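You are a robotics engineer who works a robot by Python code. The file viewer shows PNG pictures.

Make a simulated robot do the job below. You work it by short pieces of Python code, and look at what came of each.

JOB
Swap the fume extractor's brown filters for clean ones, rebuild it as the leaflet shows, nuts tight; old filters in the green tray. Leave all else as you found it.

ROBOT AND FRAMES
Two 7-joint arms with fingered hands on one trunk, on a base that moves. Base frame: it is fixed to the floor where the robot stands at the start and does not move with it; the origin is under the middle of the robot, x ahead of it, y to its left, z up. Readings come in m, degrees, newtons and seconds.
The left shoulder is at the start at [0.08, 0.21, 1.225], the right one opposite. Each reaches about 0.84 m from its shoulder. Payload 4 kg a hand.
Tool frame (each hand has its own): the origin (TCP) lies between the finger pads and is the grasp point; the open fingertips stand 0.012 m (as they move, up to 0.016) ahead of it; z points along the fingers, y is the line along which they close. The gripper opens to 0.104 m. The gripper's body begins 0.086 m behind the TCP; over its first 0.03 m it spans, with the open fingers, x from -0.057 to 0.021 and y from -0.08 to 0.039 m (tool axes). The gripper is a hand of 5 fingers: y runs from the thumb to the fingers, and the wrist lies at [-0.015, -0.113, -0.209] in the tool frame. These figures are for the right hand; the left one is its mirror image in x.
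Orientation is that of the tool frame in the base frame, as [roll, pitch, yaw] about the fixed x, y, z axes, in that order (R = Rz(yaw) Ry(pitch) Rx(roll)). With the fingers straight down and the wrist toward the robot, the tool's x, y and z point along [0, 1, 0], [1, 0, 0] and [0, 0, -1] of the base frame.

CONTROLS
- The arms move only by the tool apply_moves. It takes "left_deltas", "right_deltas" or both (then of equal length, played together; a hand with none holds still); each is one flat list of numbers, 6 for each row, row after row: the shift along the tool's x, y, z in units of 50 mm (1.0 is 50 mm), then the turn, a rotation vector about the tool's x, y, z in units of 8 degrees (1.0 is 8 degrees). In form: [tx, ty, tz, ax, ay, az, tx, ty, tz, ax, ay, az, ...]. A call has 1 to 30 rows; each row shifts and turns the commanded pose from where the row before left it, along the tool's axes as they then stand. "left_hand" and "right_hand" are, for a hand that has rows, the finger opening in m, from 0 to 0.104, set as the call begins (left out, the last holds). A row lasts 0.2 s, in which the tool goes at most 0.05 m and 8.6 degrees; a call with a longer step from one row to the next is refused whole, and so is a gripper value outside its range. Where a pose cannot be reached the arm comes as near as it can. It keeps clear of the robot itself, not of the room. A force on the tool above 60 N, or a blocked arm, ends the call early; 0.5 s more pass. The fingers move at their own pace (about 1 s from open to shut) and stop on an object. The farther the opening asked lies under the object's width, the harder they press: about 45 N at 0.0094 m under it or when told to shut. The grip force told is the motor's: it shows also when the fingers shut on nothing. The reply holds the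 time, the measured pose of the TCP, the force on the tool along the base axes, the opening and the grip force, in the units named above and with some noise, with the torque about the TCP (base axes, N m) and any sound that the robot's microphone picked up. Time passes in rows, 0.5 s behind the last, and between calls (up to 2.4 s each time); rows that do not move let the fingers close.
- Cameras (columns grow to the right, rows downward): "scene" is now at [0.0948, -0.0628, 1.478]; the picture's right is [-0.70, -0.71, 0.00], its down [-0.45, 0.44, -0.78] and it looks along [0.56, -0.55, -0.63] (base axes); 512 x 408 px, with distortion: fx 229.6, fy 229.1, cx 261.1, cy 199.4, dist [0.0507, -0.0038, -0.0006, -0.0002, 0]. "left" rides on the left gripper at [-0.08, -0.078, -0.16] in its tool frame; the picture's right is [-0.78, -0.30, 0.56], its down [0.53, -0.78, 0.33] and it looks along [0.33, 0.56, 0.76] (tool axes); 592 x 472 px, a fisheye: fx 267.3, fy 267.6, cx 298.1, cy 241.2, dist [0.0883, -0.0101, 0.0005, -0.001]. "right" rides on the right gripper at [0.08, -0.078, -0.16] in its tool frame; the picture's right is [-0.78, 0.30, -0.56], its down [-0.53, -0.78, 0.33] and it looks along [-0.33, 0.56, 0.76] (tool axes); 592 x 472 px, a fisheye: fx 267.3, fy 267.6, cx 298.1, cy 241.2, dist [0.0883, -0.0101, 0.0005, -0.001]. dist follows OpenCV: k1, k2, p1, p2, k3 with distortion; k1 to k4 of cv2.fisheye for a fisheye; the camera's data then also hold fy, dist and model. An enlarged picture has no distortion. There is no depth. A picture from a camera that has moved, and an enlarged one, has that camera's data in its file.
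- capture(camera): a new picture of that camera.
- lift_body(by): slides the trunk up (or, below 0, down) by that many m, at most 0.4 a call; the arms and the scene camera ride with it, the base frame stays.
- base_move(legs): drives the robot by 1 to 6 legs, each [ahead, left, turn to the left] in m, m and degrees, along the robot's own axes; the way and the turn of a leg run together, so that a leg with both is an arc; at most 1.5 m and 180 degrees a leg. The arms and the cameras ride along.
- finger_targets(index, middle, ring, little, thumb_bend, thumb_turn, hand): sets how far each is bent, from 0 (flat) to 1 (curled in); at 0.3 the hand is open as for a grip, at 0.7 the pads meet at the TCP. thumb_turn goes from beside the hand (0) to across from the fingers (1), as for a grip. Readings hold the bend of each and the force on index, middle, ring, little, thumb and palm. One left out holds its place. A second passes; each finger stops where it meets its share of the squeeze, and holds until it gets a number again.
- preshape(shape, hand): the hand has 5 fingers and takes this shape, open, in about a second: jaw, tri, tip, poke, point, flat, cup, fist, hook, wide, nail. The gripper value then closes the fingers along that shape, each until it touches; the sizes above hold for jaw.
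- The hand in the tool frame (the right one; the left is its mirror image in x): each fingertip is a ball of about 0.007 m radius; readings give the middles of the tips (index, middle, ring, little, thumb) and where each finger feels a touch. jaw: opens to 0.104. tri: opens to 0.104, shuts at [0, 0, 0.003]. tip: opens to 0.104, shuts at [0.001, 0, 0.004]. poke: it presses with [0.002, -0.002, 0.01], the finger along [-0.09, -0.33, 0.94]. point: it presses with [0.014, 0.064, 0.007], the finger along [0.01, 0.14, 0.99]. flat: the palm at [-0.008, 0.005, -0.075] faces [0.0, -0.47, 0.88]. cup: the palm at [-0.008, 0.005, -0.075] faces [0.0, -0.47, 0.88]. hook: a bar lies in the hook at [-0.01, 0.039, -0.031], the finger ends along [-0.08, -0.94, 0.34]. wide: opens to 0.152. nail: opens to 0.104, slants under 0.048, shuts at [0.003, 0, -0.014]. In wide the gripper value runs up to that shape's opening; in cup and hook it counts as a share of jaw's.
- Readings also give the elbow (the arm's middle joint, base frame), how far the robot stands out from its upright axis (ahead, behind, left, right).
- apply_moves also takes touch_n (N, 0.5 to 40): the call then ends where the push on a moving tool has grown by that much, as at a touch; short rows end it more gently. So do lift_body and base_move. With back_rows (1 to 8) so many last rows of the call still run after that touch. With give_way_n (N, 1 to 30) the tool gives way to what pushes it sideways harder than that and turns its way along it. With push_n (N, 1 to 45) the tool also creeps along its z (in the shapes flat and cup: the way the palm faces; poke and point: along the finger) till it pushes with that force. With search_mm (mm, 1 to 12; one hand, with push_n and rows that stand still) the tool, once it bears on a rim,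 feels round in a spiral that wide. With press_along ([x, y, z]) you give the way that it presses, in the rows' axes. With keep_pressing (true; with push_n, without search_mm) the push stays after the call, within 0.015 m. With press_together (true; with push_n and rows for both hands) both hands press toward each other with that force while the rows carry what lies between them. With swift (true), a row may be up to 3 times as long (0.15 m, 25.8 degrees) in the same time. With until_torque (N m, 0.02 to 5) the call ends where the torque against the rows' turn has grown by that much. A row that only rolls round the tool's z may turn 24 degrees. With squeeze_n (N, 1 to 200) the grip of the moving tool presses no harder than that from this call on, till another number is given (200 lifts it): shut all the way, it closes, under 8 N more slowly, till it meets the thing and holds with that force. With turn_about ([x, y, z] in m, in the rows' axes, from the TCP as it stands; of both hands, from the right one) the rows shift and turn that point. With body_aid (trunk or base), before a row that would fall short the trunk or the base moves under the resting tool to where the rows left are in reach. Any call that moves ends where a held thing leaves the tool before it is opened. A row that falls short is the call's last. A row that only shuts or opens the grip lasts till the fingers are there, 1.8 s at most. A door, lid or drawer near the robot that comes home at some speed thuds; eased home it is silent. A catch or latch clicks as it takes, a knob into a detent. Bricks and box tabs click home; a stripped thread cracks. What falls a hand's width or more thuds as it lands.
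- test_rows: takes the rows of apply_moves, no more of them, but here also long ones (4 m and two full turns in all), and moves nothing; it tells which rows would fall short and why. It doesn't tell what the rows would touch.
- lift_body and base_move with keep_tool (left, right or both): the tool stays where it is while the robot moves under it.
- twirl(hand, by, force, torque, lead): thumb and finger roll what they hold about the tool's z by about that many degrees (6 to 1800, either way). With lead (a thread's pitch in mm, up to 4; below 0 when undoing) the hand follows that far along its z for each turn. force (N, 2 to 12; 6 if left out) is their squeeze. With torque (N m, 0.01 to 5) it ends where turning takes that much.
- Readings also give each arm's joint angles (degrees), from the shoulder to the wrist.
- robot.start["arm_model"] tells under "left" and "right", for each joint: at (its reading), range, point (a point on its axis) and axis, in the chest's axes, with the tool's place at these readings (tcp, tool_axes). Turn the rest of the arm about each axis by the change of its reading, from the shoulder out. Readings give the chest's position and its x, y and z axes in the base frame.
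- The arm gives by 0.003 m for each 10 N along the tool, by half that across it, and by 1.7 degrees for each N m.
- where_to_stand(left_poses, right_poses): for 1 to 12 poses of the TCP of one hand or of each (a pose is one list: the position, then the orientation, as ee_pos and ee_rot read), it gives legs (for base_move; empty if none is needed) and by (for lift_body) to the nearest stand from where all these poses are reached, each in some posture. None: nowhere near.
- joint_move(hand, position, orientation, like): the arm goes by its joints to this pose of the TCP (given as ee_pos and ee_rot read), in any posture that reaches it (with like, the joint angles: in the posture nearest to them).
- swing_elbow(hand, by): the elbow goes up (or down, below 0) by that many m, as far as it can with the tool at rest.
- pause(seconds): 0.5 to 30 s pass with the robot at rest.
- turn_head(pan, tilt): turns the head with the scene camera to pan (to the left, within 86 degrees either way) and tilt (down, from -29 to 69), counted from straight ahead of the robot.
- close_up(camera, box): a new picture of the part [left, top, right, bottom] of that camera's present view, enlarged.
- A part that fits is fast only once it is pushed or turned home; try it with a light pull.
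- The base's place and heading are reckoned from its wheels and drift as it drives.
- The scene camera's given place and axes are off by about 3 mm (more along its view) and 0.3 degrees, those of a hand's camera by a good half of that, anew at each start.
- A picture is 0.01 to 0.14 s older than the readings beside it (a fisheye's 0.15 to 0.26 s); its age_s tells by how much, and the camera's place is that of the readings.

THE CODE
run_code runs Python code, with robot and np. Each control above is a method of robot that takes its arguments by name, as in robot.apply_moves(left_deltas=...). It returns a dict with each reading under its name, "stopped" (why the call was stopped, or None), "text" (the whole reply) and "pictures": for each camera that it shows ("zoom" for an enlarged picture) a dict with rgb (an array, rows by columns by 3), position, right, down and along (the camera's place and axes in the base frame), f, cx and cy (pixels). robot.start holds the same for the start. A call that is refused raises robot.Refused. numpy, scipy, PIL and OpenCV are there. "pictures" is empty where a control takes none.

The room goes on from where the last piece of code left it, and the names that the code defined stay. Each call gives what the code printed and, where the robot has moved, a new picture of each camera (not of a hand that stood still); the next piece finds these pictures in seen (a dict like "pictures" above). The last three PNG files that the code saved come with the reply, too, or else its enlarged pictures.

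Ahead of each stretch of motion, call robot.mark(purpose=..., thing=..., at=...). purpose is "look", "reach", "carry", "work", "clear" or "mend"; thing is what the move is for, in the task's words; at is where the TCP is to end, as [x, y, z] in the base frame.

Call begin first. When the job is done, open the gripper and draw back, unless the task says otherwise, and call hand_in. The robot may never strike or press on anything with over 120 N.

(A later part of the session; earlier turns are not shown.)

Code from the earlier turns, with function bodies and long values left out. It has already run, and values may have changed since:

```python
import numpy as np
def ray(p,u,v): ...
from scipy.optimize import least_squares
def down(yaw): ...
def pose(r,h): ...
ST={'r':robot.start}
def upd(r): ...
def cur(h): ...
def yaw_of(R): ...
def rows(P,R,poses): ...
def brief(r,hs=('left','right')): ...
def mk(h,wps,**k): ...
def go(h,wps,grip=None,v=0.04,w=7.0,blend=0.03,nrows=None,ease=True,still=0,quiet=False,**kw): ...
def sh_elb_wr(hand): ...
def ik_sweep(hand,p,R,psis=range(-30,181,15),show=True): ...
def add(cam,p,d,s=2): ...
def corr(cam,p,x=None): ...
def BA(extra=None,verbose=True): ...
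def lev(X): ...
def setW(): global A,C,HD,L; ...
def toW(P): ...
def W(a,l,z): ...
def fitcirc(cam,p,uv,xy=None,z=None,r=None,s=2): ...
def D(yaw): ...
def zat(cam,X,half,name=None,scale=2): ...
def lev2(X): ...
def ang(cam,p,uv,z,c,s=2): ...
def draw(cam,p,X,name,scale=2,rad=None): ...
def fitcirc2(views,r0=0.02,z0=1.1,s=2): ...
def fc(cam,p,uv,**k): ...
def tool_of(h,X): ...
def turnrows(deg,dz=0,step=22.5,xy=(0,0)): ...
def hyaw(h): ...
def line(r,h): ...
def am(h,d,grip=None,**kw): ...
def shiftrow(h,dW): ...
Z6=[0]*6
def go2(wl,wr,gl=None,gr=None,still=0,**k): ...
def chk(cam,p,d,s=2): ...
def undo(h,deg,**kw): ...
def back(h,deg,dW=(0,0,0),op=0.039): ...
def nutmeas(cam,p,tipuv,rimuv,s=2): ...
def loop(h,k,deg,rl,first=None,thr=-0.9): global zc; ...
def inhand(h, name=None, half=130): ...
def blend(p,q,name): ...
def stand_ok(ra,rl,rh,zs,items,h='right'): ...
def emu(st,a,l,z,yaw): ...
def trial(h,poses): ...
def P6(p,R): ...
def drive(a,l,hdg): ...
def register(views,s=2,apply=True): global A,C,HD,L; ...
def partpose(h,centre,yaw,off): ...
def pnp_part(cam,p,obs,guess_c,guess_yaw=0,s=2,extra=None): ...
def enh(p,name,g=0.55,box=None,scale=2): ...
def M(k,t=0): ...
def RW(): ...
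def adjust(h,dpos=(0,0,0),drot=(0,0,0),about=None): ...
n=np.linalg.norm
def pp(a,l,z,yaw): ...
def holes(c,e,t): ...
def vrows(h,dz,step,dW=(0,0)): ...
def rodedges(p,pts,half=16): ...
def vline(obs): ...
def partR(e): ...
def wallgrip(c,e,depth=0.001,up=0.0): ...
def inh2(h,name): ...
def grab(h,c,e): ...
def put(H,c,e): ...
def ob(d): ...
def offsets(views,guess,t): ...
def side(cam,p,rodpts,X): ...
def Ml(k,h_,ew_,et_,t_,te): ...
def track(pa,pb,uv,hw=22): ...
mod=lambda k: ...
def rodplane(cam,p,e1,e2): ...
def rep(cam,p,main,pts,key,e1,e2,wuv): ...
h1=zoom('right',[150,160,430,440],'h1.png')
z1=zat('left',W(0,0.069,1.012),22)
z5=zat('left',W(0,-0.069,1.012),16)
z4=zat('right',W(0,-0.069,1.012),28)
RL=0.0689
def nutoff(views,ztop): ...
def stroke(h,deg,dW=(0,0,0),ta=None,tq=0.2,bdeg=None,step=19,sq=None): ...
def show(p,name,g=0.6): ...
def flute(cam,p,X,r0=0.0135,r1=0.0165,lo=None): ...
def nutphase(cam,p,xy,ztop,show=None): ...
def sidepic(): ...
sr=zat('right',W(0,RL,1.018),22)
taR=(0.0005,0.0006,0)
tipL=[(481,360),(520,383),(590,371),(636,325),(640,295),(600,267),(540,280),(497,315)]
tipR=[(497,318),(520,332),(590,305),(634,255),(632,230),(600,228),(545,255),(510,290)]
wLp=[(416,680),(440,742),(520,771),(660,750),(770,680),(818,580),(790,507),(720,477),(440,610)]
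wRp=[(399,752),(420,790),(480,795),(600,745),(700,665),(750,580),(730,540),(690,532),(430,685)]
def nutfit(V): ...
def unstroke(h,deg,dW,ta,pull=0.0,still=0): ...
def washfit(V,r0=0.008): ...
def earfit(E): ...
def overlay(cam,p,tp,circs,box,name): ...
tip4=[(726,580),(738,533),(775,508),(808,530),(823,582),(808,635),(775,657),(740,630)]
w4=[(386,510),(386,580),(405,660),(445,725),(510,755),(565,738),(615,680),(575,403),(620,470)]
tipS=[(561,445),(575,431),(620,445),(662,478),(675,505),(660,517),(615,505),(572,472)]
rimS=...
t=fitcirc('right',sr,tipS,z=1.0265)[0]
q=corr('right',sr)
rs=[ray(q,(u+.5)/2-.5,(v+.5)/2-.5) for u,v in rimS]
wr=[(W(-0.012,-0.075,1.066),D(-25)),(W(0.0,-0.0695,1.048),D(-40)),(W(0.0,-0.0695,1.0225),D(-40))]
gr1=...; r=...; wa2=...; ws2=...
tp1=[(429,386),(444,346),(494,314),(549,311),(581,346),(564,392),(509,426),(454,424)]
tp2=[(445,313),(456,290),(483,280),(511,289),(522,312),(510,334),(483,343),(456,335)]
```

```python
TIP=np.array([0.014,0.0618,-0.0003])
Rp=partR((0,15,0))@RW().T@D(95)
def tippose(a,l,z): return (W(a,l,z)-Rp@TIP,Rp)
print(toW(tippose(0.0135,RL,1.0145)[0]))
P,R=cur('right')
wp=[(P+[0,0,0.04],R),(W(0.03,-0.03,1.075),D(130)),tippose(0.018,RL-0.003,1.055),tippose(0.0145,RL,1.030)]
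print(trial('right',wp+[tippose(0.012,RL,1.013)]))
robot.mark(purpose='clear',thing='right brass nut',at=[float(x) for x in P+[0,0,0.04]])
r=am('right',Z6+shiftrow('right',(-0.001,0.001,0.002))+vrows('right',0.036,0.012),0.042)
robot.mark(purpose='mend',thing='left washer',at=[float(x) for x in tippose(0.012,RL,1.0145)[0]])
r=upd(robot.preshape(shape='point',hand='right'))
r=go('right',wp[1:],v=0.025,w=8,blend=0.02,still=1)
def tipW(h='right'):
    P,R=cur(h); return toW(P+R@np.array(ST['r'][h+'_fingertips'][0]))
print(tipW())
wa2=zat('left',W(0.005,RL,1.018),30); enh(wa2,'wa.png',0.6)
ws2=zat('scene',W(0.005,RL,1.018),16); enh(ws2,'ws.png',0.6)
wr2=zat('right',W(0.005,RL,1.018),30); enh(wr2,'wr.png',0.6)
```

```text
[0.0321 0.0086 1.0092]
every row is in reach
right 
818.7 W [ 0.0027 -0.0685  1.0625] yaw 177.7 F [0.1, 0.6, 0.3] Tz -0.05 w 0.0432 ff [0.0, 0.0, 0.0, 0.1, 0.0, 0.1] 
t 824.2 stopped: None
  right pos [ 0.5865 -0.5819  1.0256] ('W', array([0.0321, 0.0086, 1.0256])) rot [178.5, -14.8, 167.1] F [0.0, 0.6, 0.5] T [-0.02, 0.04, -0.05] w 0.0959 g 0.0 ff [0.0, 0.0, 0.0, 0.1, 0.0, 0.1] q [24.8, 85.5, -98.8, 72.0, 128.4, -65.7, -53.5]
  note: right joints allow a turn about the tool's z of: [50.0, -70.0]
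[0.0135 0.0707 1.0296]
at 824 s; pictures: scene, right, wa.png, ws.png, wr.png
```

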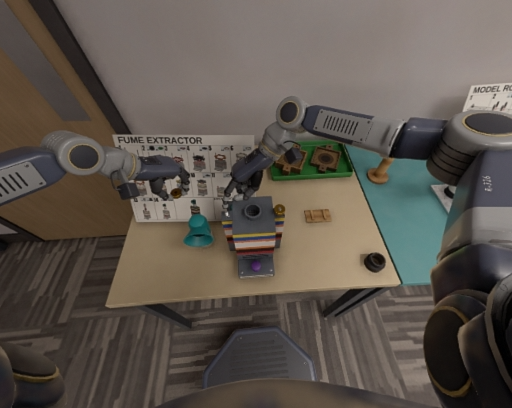

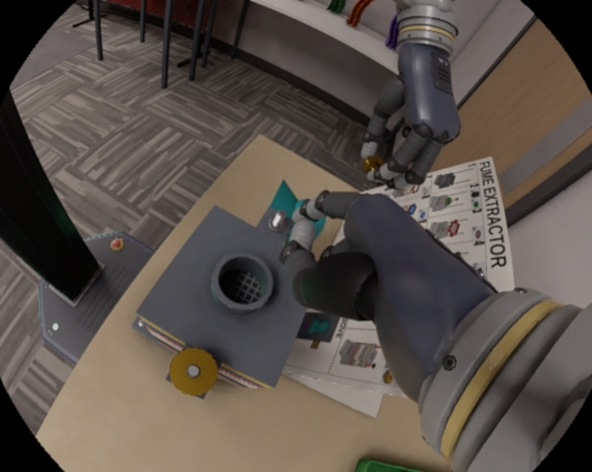

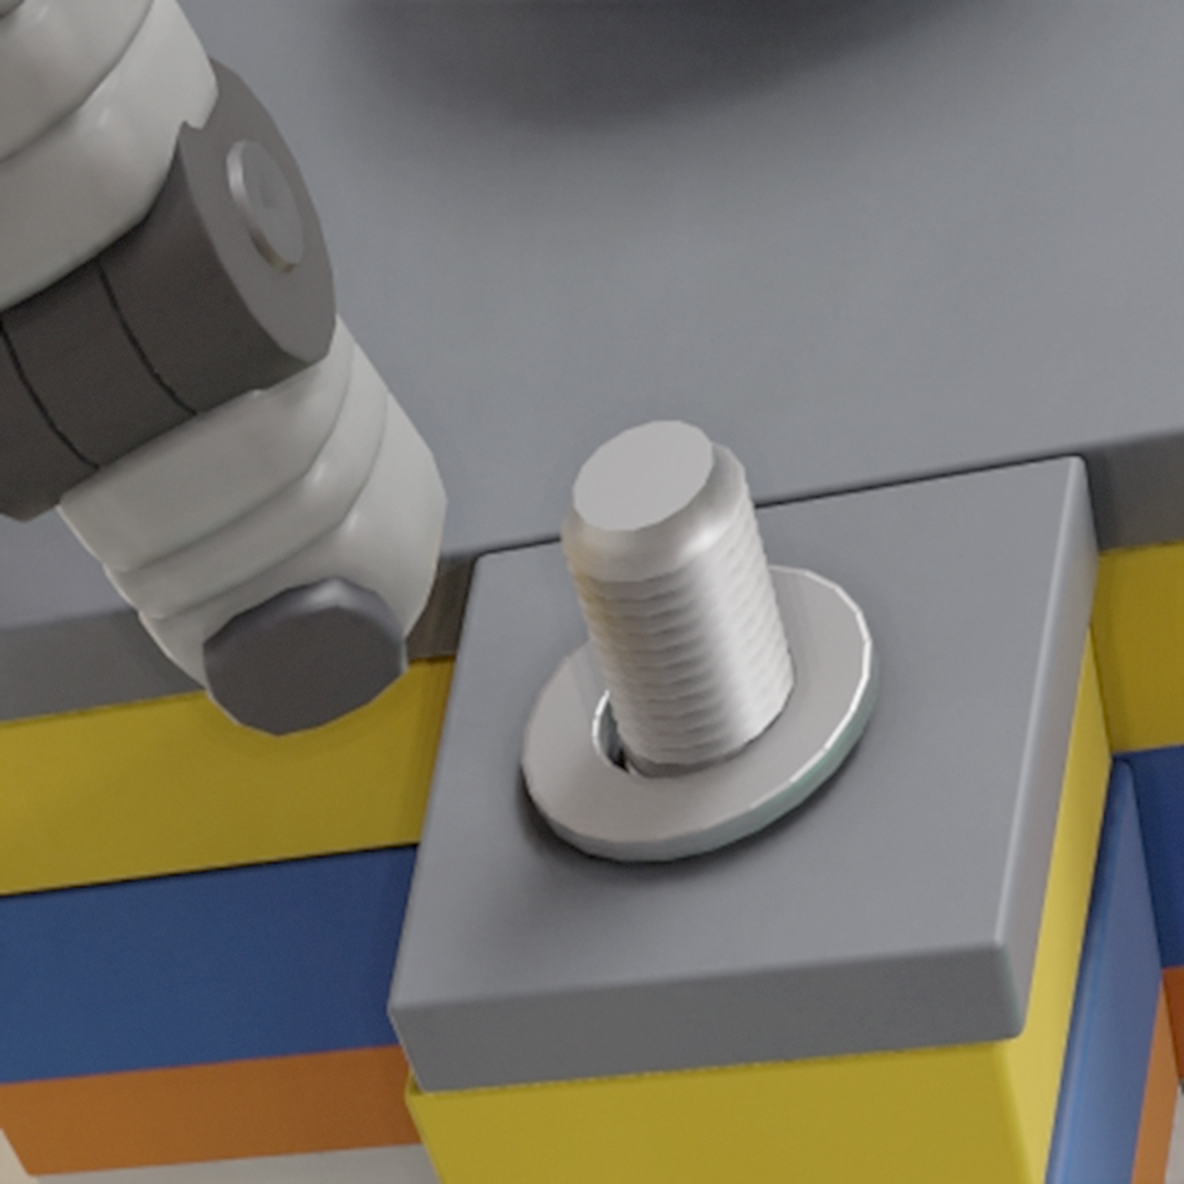

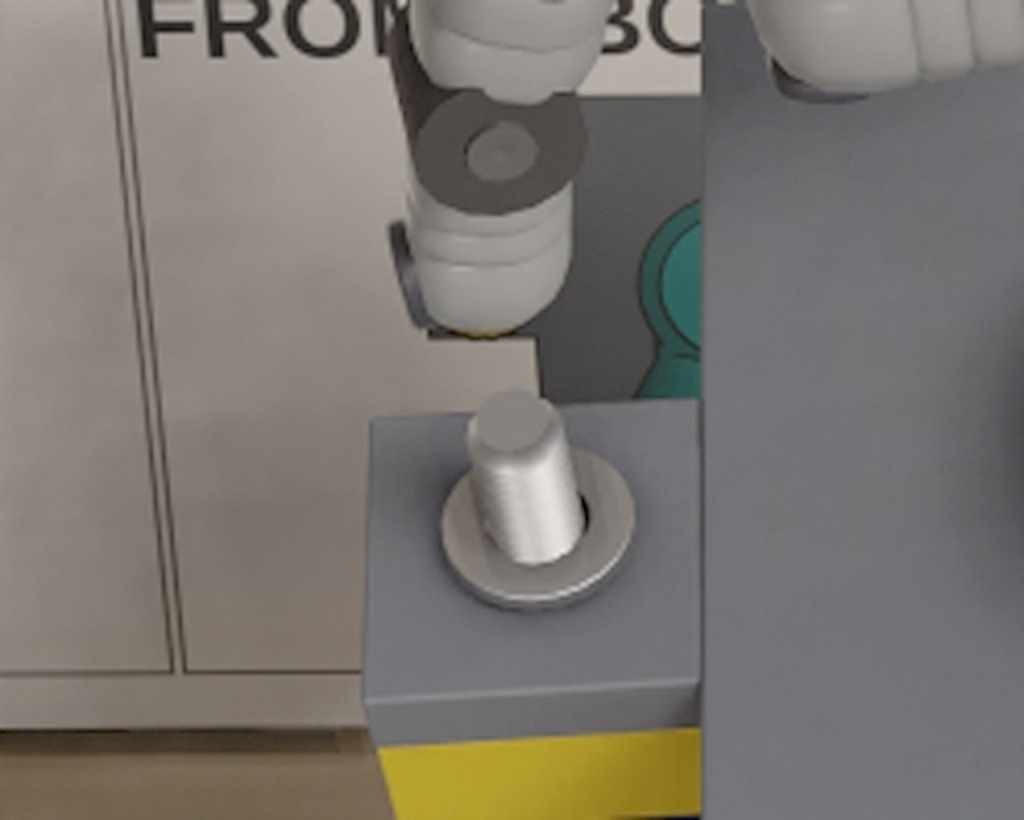

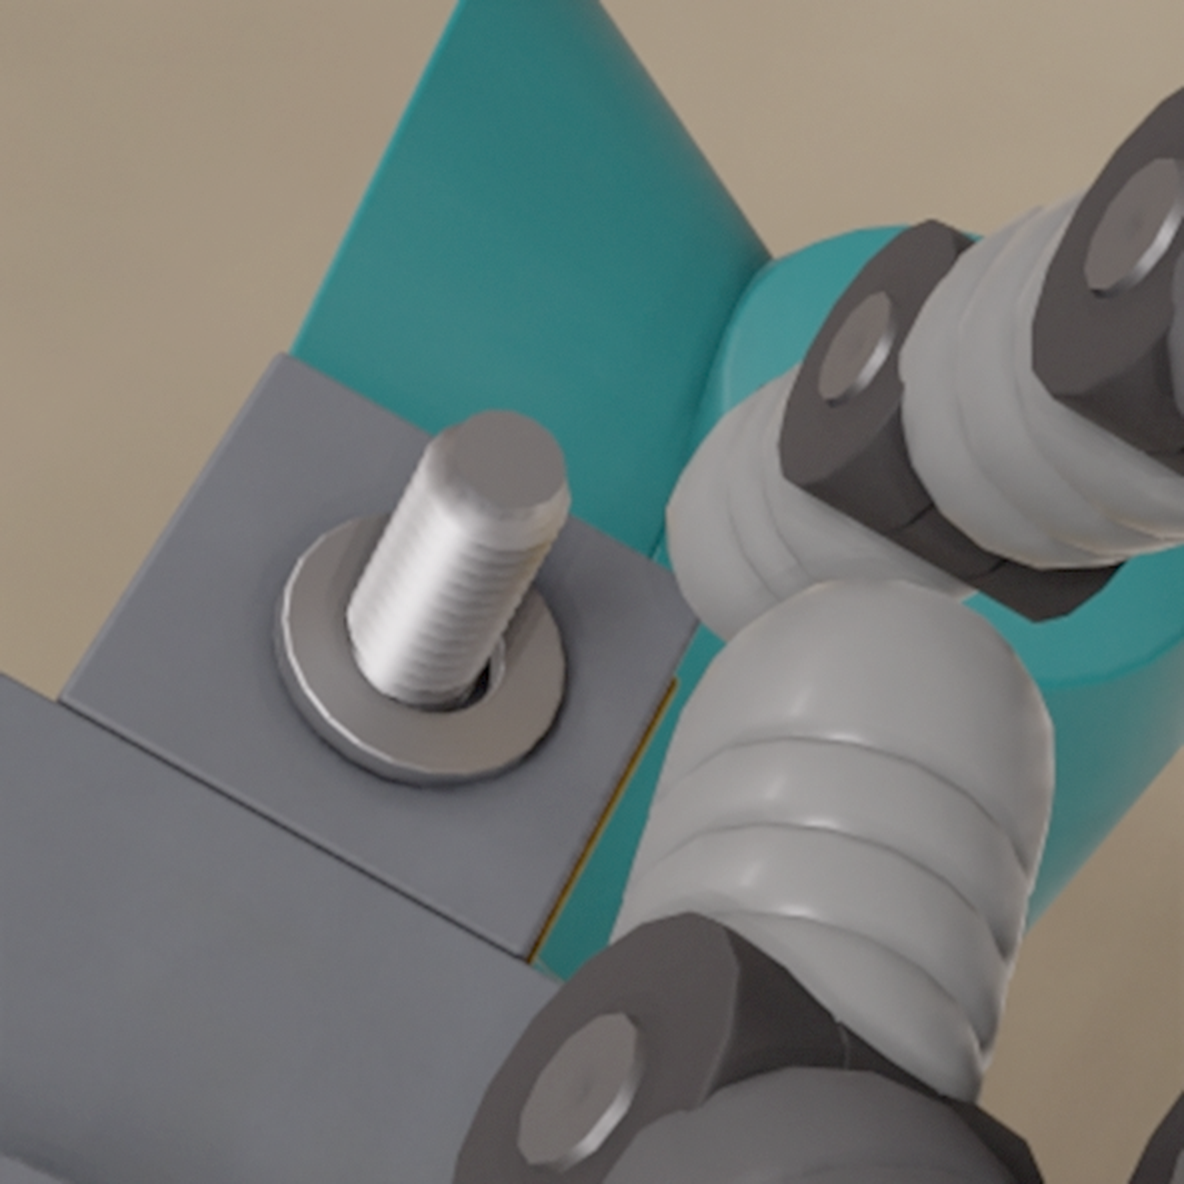

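```python
def tri3(obs):
    Aa=np.zeros((3,3)); b=np.zeros(3)
    for cam,p,(u,v) in obs:
        o,d=ray(corr(cam,p),(u+.5)/2-.5,(v+.5)/2-.5); Q=np.eye(3)-np.outer(d,d); Aa+=Q; b+=Q@o
    return toW(np.linalg.solve(Aa,b))
ft=tri3([('left',wa2,(292,565)),('scene',ws2,(492,260)),('right',wr2,(785,540))]); rt=tri3([('left',wa2,(643,475)),('scene',ws2,(516,420)),('right',wr2,(510,460))])
rel=ft-rt; print(np.round(rel*1000,1))
da=0.0145-rel[0]; dl=-rel[1]
if abs(da)<0.004 and abs(dl)<0.004:
    r=am('right',vrows('right',-0.009,0.003,(da,dl))+vrows('right',-0.010,0.001),touch_n=1.5); print(tipW())
    wa2=zat('left',W(0.005,RL,1.014),30); enh(wa2,'wa.png',0.6)
    wr2=zat('right',W(0.005,RL,1.012),30); enh(wr2,'wr.png',0.6)
```

```text
[14.6  2.8  1.6]
827.4 W [0.0321 0.0056 1.0085] yaw 94.9 F [0.3, 0.1, 0.9] Tz -0.04 w 0.0001 ff [1.4, 0.0, 0.1, 0.0, 0.0, 0.1] ["stopped in row 13 (right hand): the force on the tool changed by as much as was asked; the commanded pose now lies on the row's line, as far along as the tool got"]
[0.0136 0.0678 1.0125]
at 827 s; pictures: scene, right, wa.png, wr.png
```

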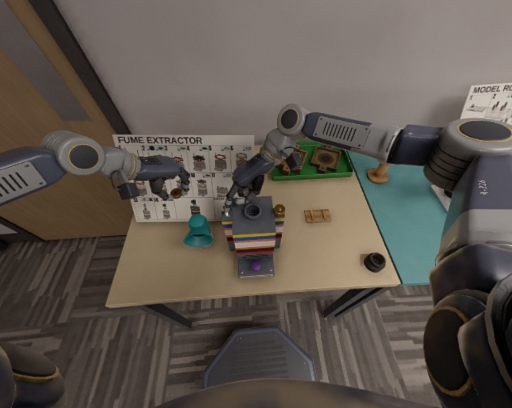

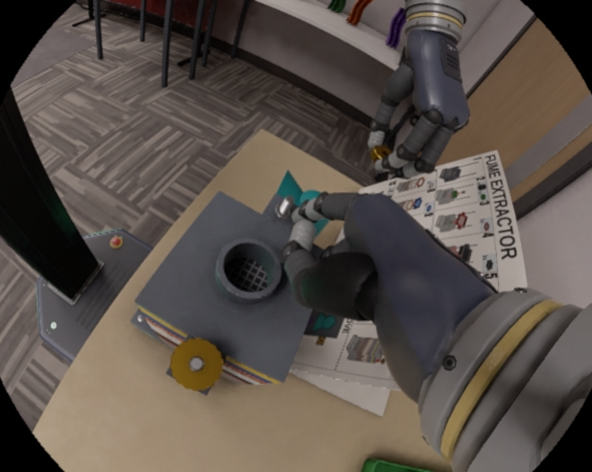

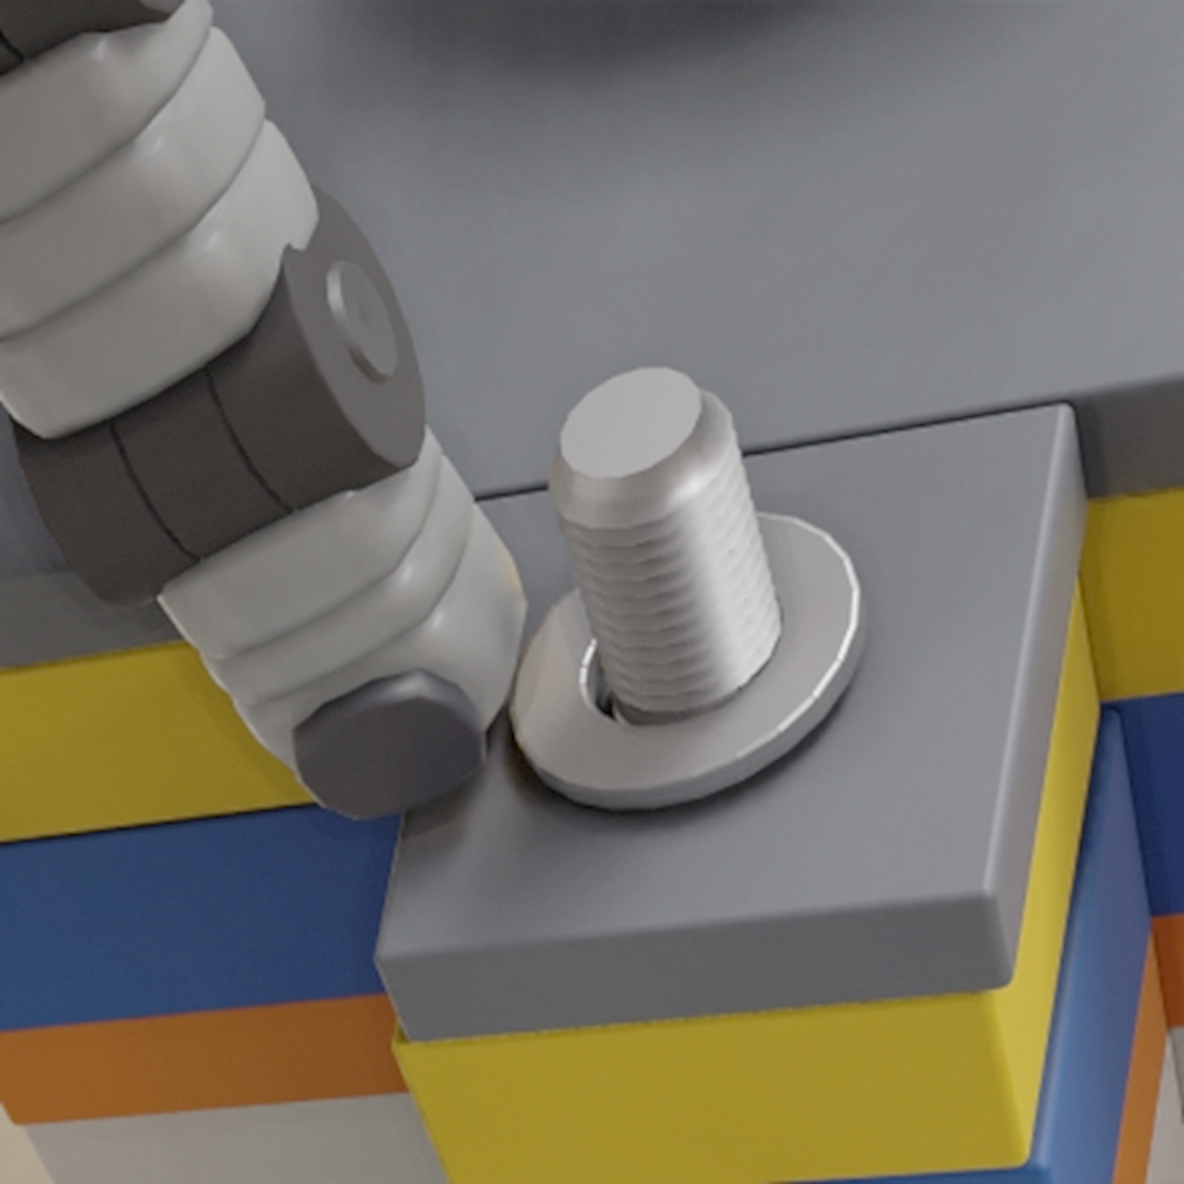

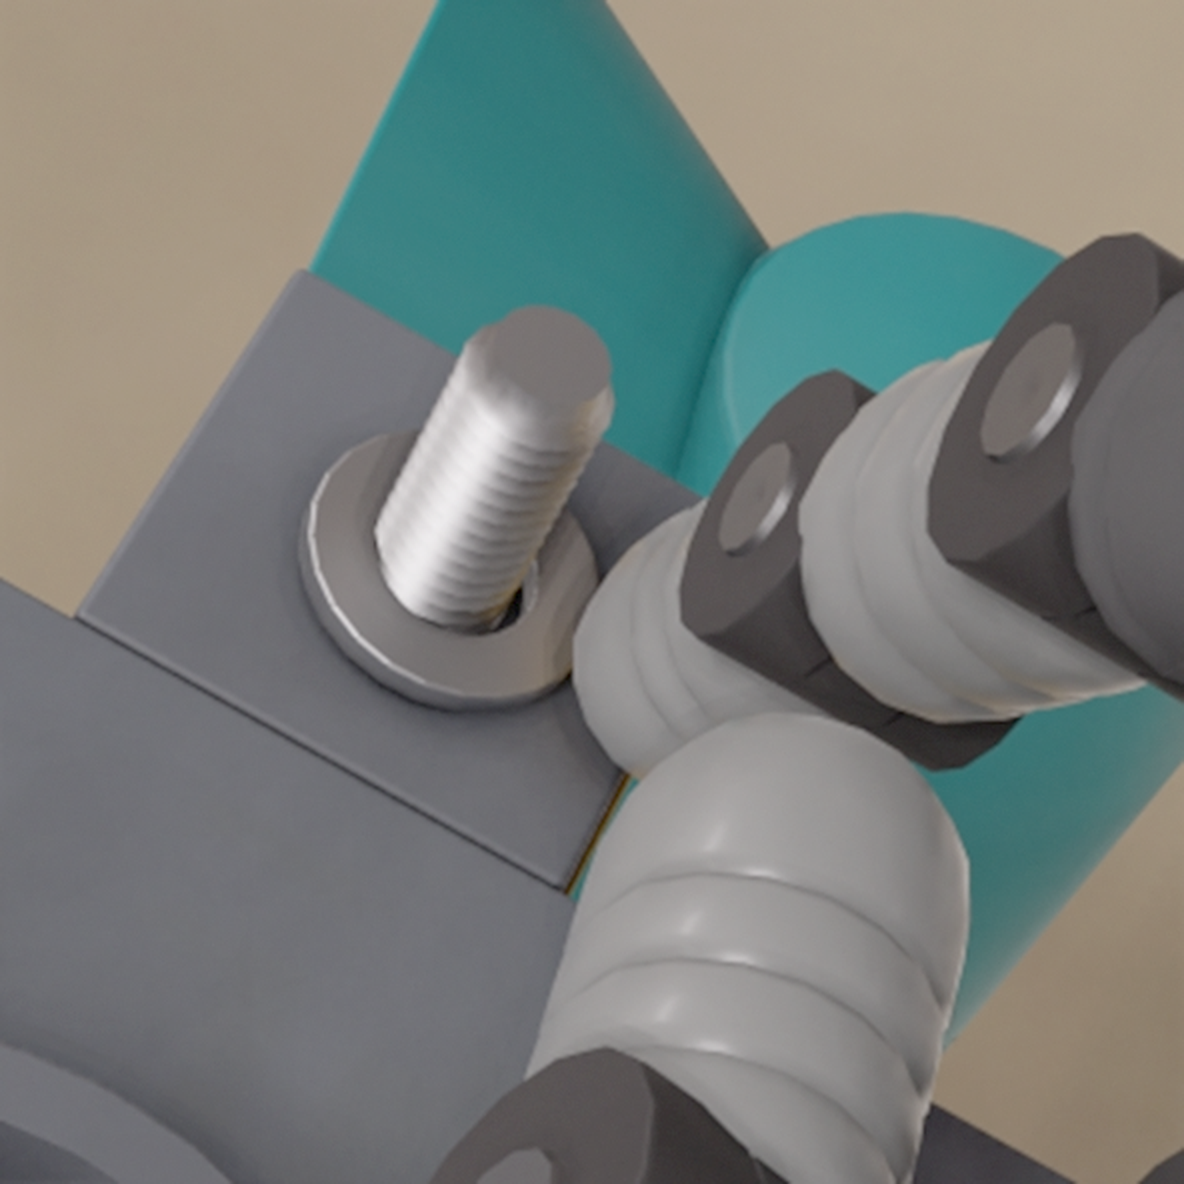

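```python
r=am('right',shiftrow('right',(-0.0006,0,0.0002))*3+shiftrow('right',(-0.0006,0,0.0))*3,touch_n=3); print(tipW())
wa2=zat('left',W(0.005,RL,1.014),30); enh(wa2,'wa.png',0.6)
wr2=zat('right',W(0.005,RL,1.012),30); enh(wr2,'wr.png',0.6)
```

```text
829.0 W [0.0279 0.0062 1.0077] yaw 94.8 F [0.8, -0.3, 3.4] Tz -0.07 w 0.096 ff [2.1, 0.2, 0.1, 0.0, 0.0, 0.0] 
[0.0097 0.067  1.0129]
at 829 s; pictures: scene, right, wa.png, wr.png
```

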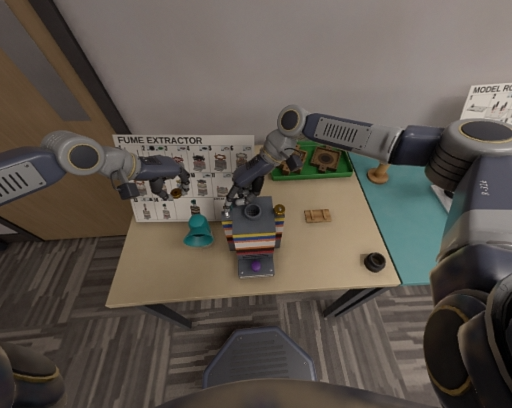

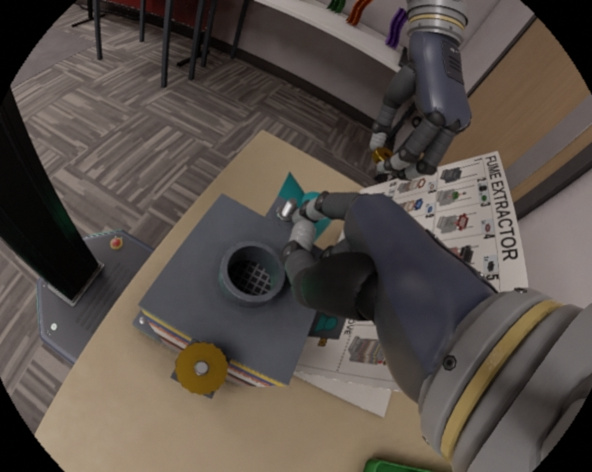

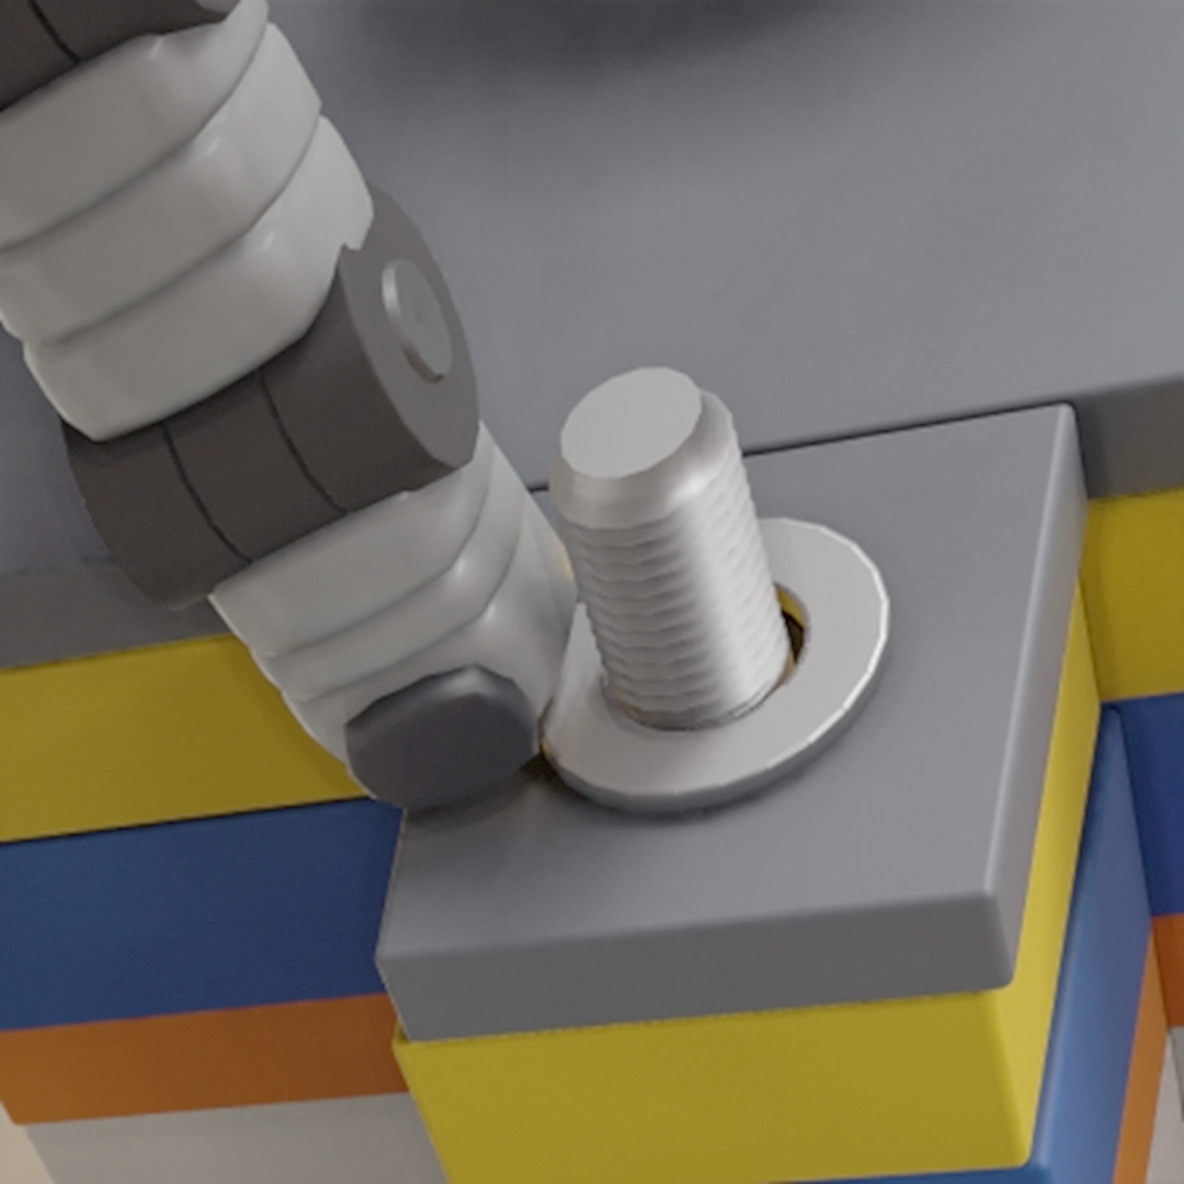

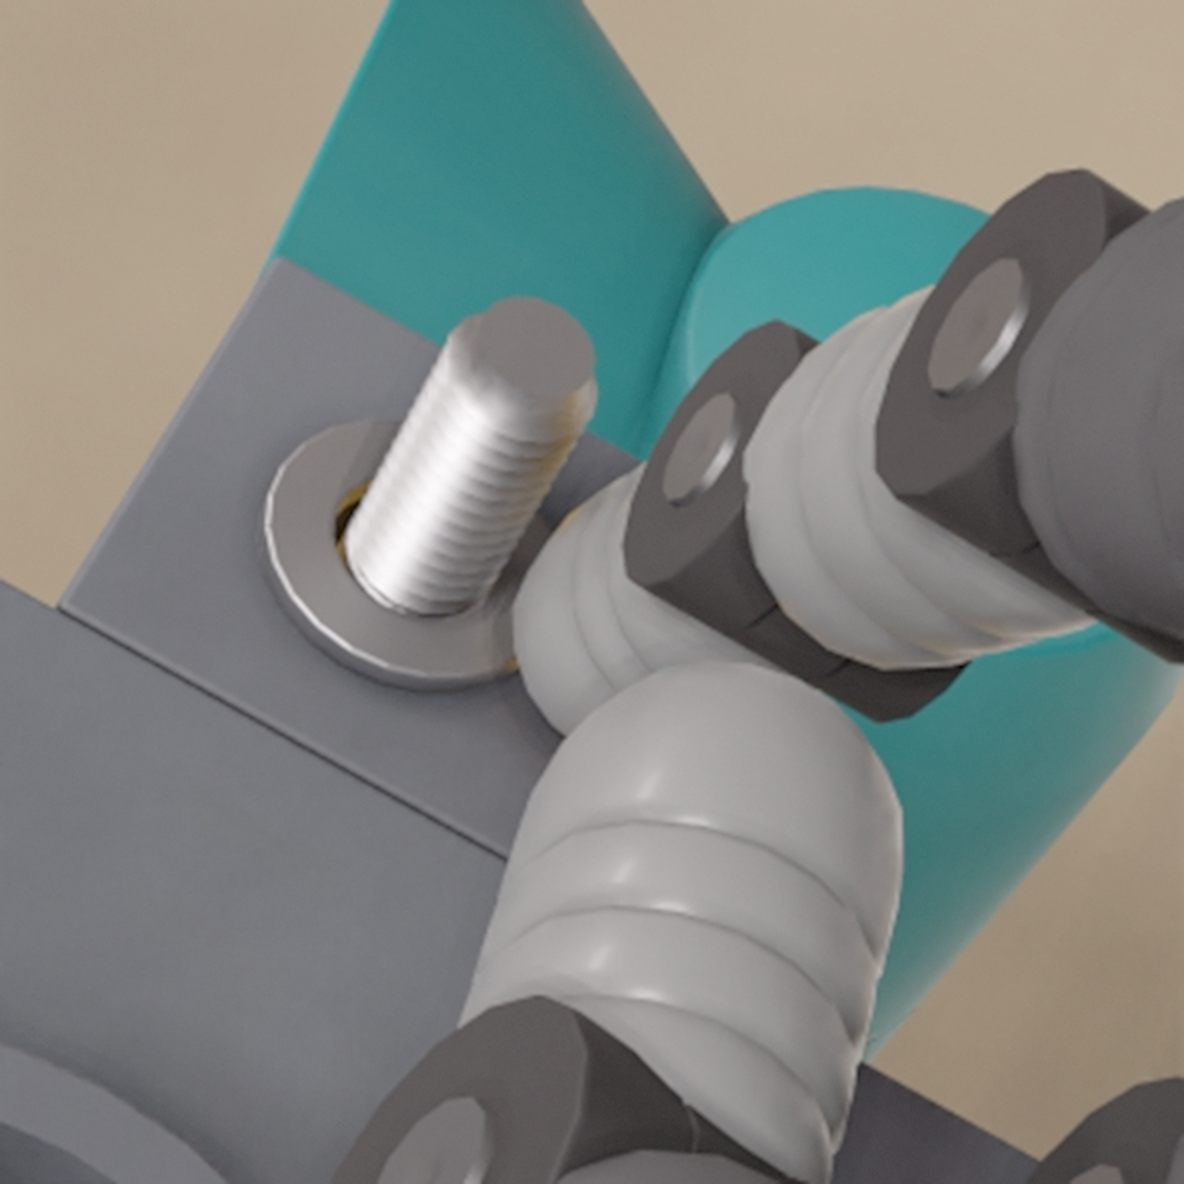

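```python
tp1=[(561,440),(576,400),(626,370),(680,372),(701,405),(684,450),(630,477),(580,473)]
tp3=[(482,330),(495,305),(525,297),(565,308),(595,352),(585,385),(555,398),(505,375)]
washfit([('left',wa2,tp1,[(543,727),(556,760),(600,785),(660,796),(730,785),(790,757),(850,697),(882,645),(887,605),(865,556),(820,526),(770,518)]),
 ('right',wr2,tp3,[(266,525),(275,475),(310,437),(360,421),(285,590),(330,640),(385,668),(440,679),(495,672)])])
earfit([('left',wa2,tp1,[((-1,1),(988,894)),((1,1),(379,959)),((-1,-1),(1065,406))]),('right',wr2,tp3,[((-1,1),(279,260)),((-1,-1),(64,604))])])
```

```text
offset a,l, below tip [-0.54 -0.12 17.64] tilt [0.24 1.54] r 7.92 rms 0.102
ear offset, below tip [-0.56  0.58 19.3 ] yaw 0.64 half 13.69 rms 0.042
at 829 s; pictures: none, as the robot has not moved
```

```python
robot.mark(purpose='clear',thing='left washer',at=[float(x) for x in W(0.06,-0.235,1.02)])
r=am('right',shiftrow('right',(0,0,0.002))+shiftrow('right',(0.0003,0,0.003))+shiftrow('right',(0.002,0,0.010))+shiftrow('right',(0.002,0,0.018)))
wa2=zat('left',W(0,RL,1.012),22); enh(wa2,'wa.png',0.6)
wr2=zat('right',W(0,RL,1.012),22)
Pr,Rr=cur('right')
wr=[(W(0.035,-0.03,1.06),D(88)),(W(0.05,-0.16,1.06),D(60)),(W(0.06,-0.235,1.02),D(50))]
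wl=[(W(0.045,0.17,1.05),D(-30)),(W(0.003,0.075,1.066),D(44)),(W(-0.0008,0.0675,1.044),D(46))]
robot.mark(purpose='carry',thing='left brass nut',at=[float(x) for x in W(0,RL,1.028)])
r=go2(wl,wr,v=0.03,w=8,blend=0.03,still=1)
gl1=inhand('left','gl.png',60)
sr=zat('right',W(0,RL,1.028),25); enh(sr,'sr.png',0.6)
ss=zat('scene',W(0,RL,1.03),20)
```

```text
830.4 W [0.031  0.0057 1.0404] yaw 94.9 F [0.1, 0.0, -0.1] Tz -0.01 w 0.0 ff [0.1, 0.0, 0.1, 0.0, 0.1, 0.1] 
t 834.8 stopped: None
  left pos [ 0.5708 -0.5177  1.0423] ('W', array([-0.003 ,  0.0646,  1.0423])) rot [-179.9, 0.1, 117.7] F [0.1, 0.1, -0.7] T [-0.03, 0.01, 0.02] w 0.0225 g 13.9 ff [6.5, 8.1, 0.1, 0.0, 12.0, 0.1] q [8.1, 95.8, -102.9, 103.7, 68.7, -104.4, 139.3]
  right pos [ 0.5379 -0.8213  1.0199] ('W', array([ 0.061 , -0.234 ,  1.0199])) rot [-179.9, 0.0, 121.9] F [-0.5, -0.5, 1.0] T [0.01, -0.01, 0.02] w 0.0 g 0.1 ff [0.1, 0.1, 0.0, 0.0, 0.1, 0.0] q [68.6, 95.0, -107.4, 97.6, 112.9, -38.7, -33.2]
  note: left joints allow a turn about the tool's z of: [80.0, -50.0] | right joints allow a turn about the tool's z of: [10.0, -150.0]
at 835 s; pictures: scene, right, left, wa.png, gl.png, sr.png
```

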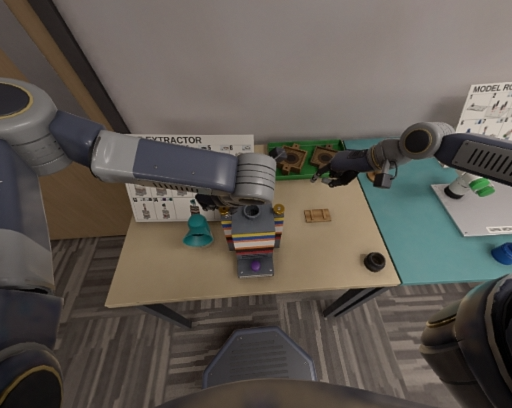

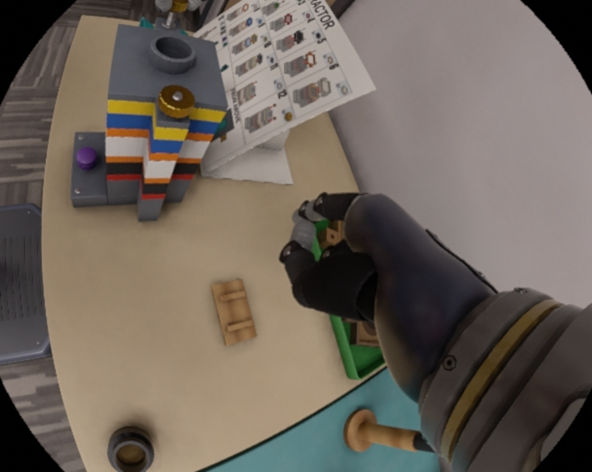

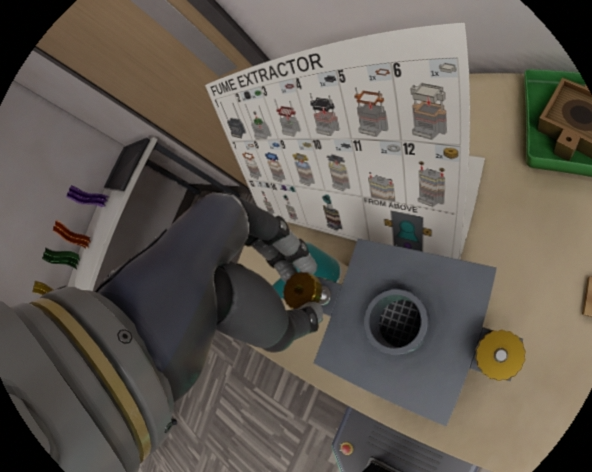

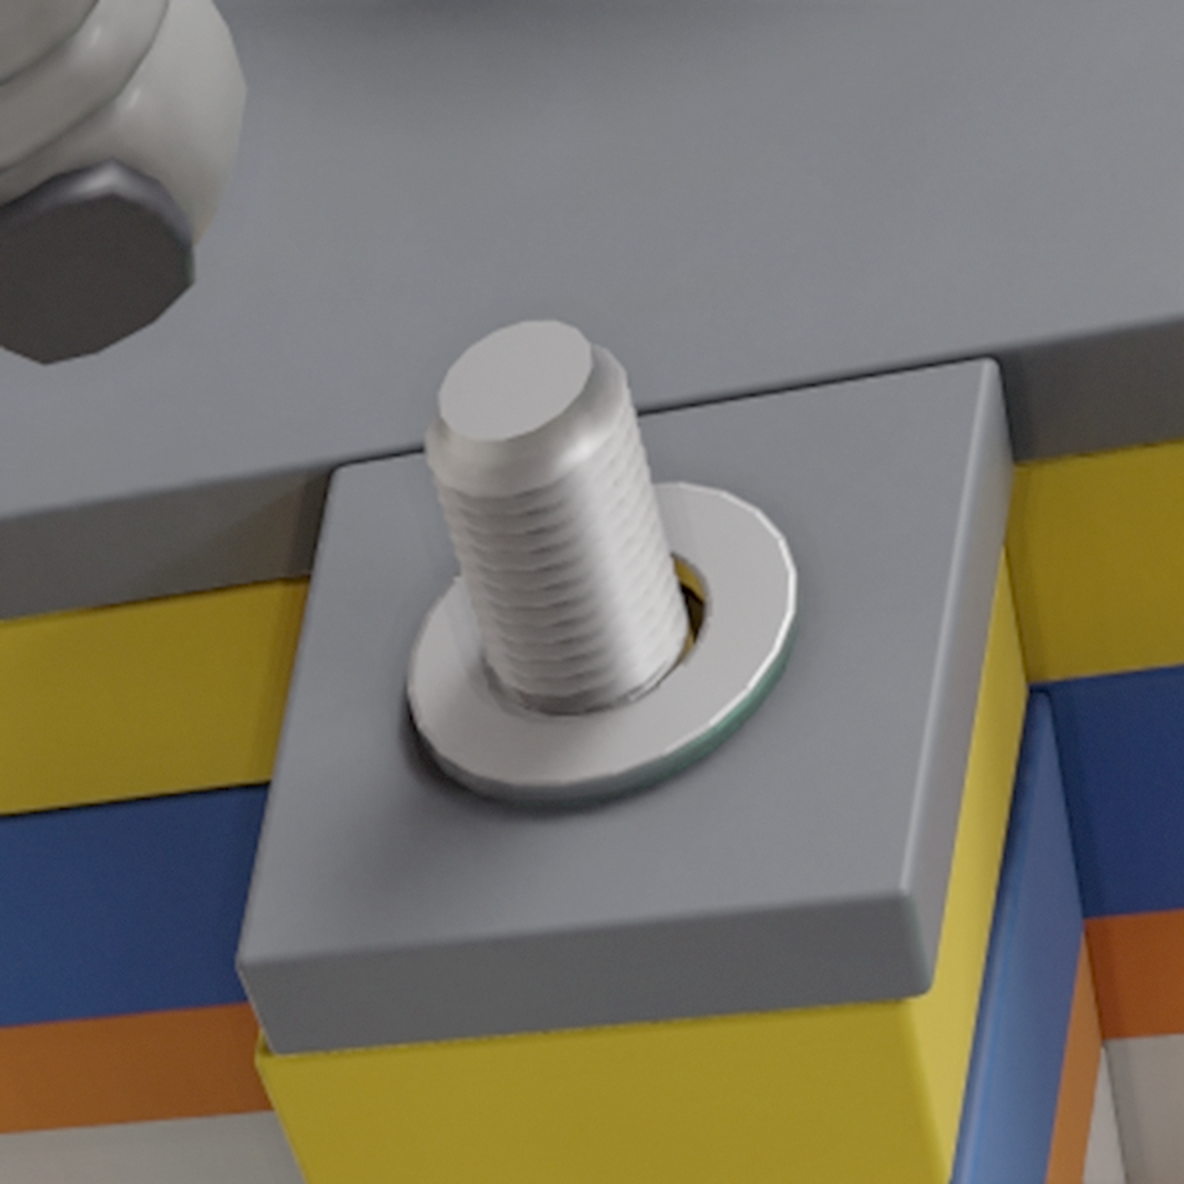

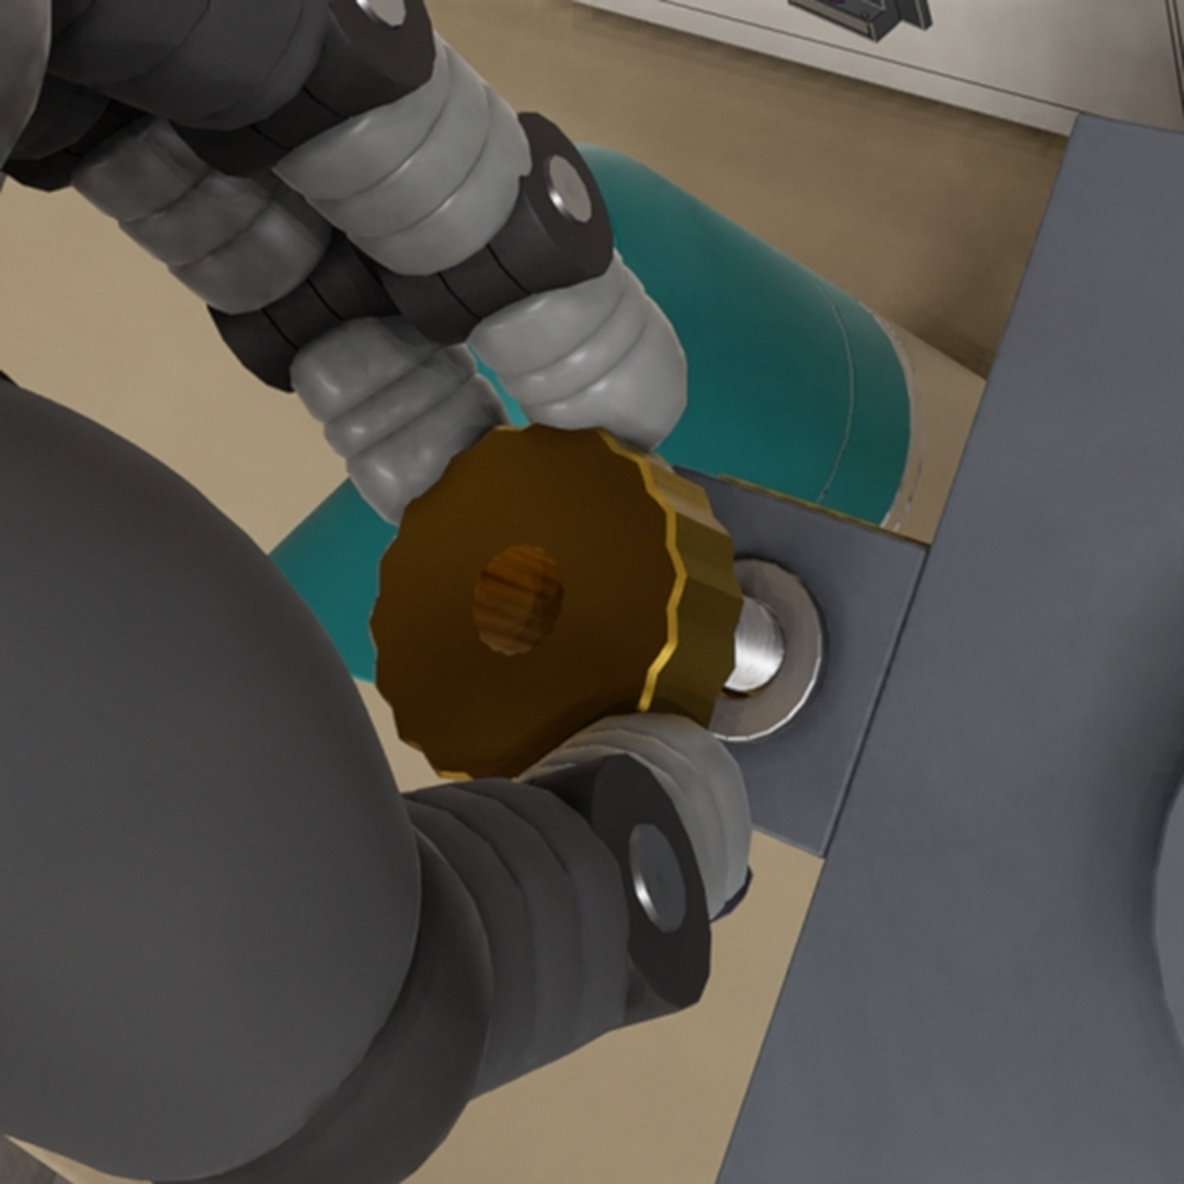

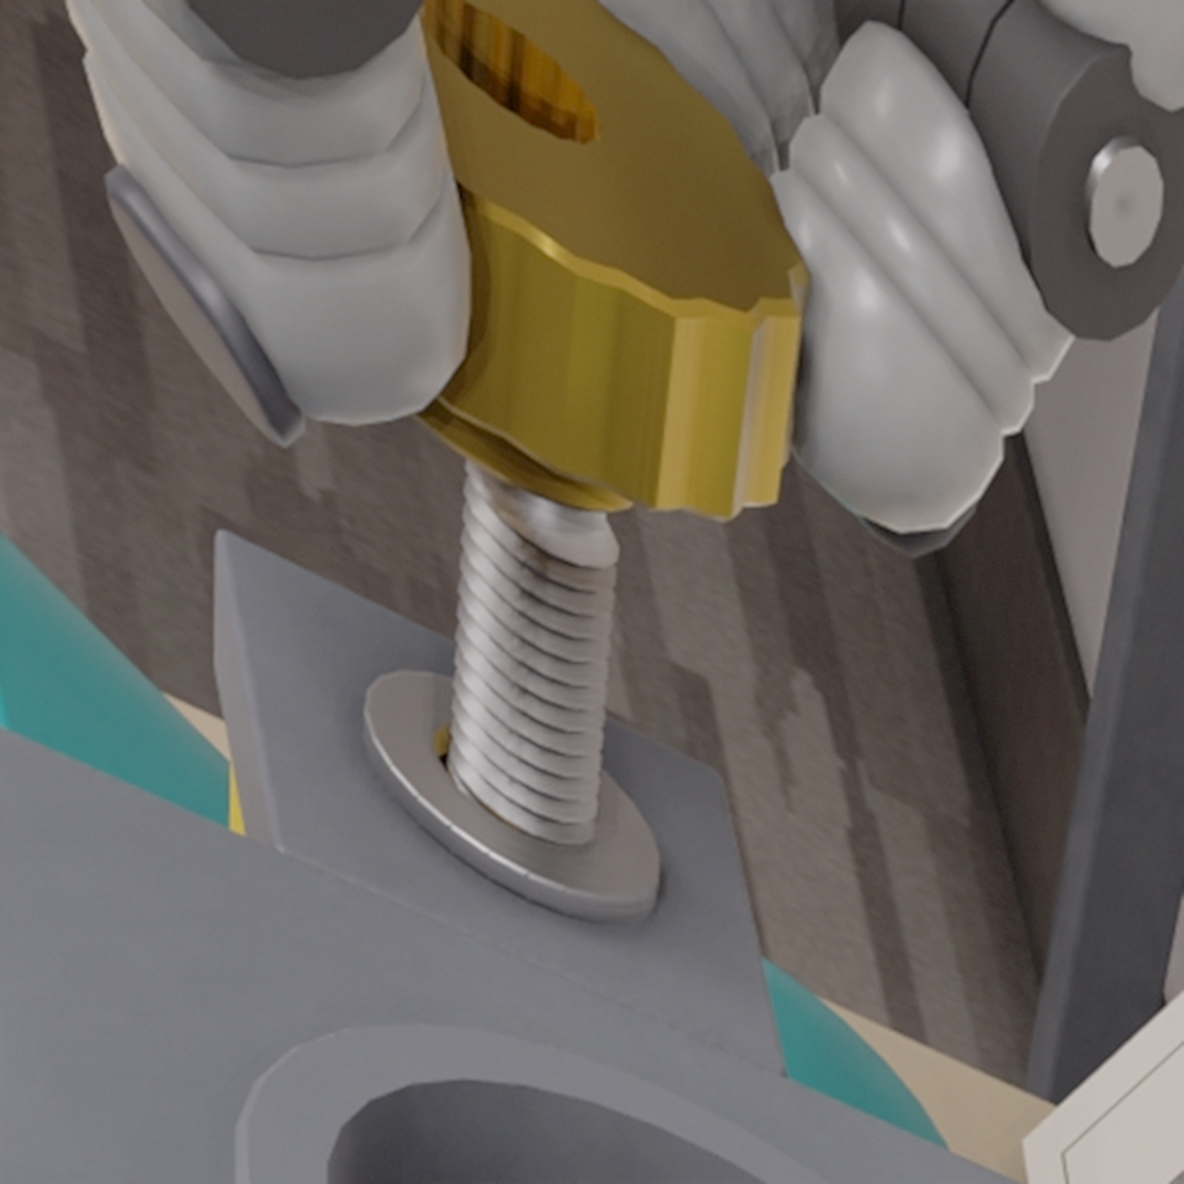

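```python
tp1=[(440,398),(455,358),(505,326),(560,323),(592,358),(575,404),(520,438),(465,436)]
enh(wr2,'wr.png',0.6); enh(ss,'ss.png',0.6)
rim1=[(409,685),(420,725),(465,768),(530,785),(600,779),(670,750),(740,695),(783,635),(795,580),(775,522),(730,491),(680,483),(420,630),(455,582)]
washfit([('left',wa2,tp1,rim1)])
```

```text
offset a,l, below tip [ -51.14  142.88 -165.55] tilt [ 9.29 -0.09] r 0.0 rms 0.0
at 835 s; pictures: wr.png, ss.png
```

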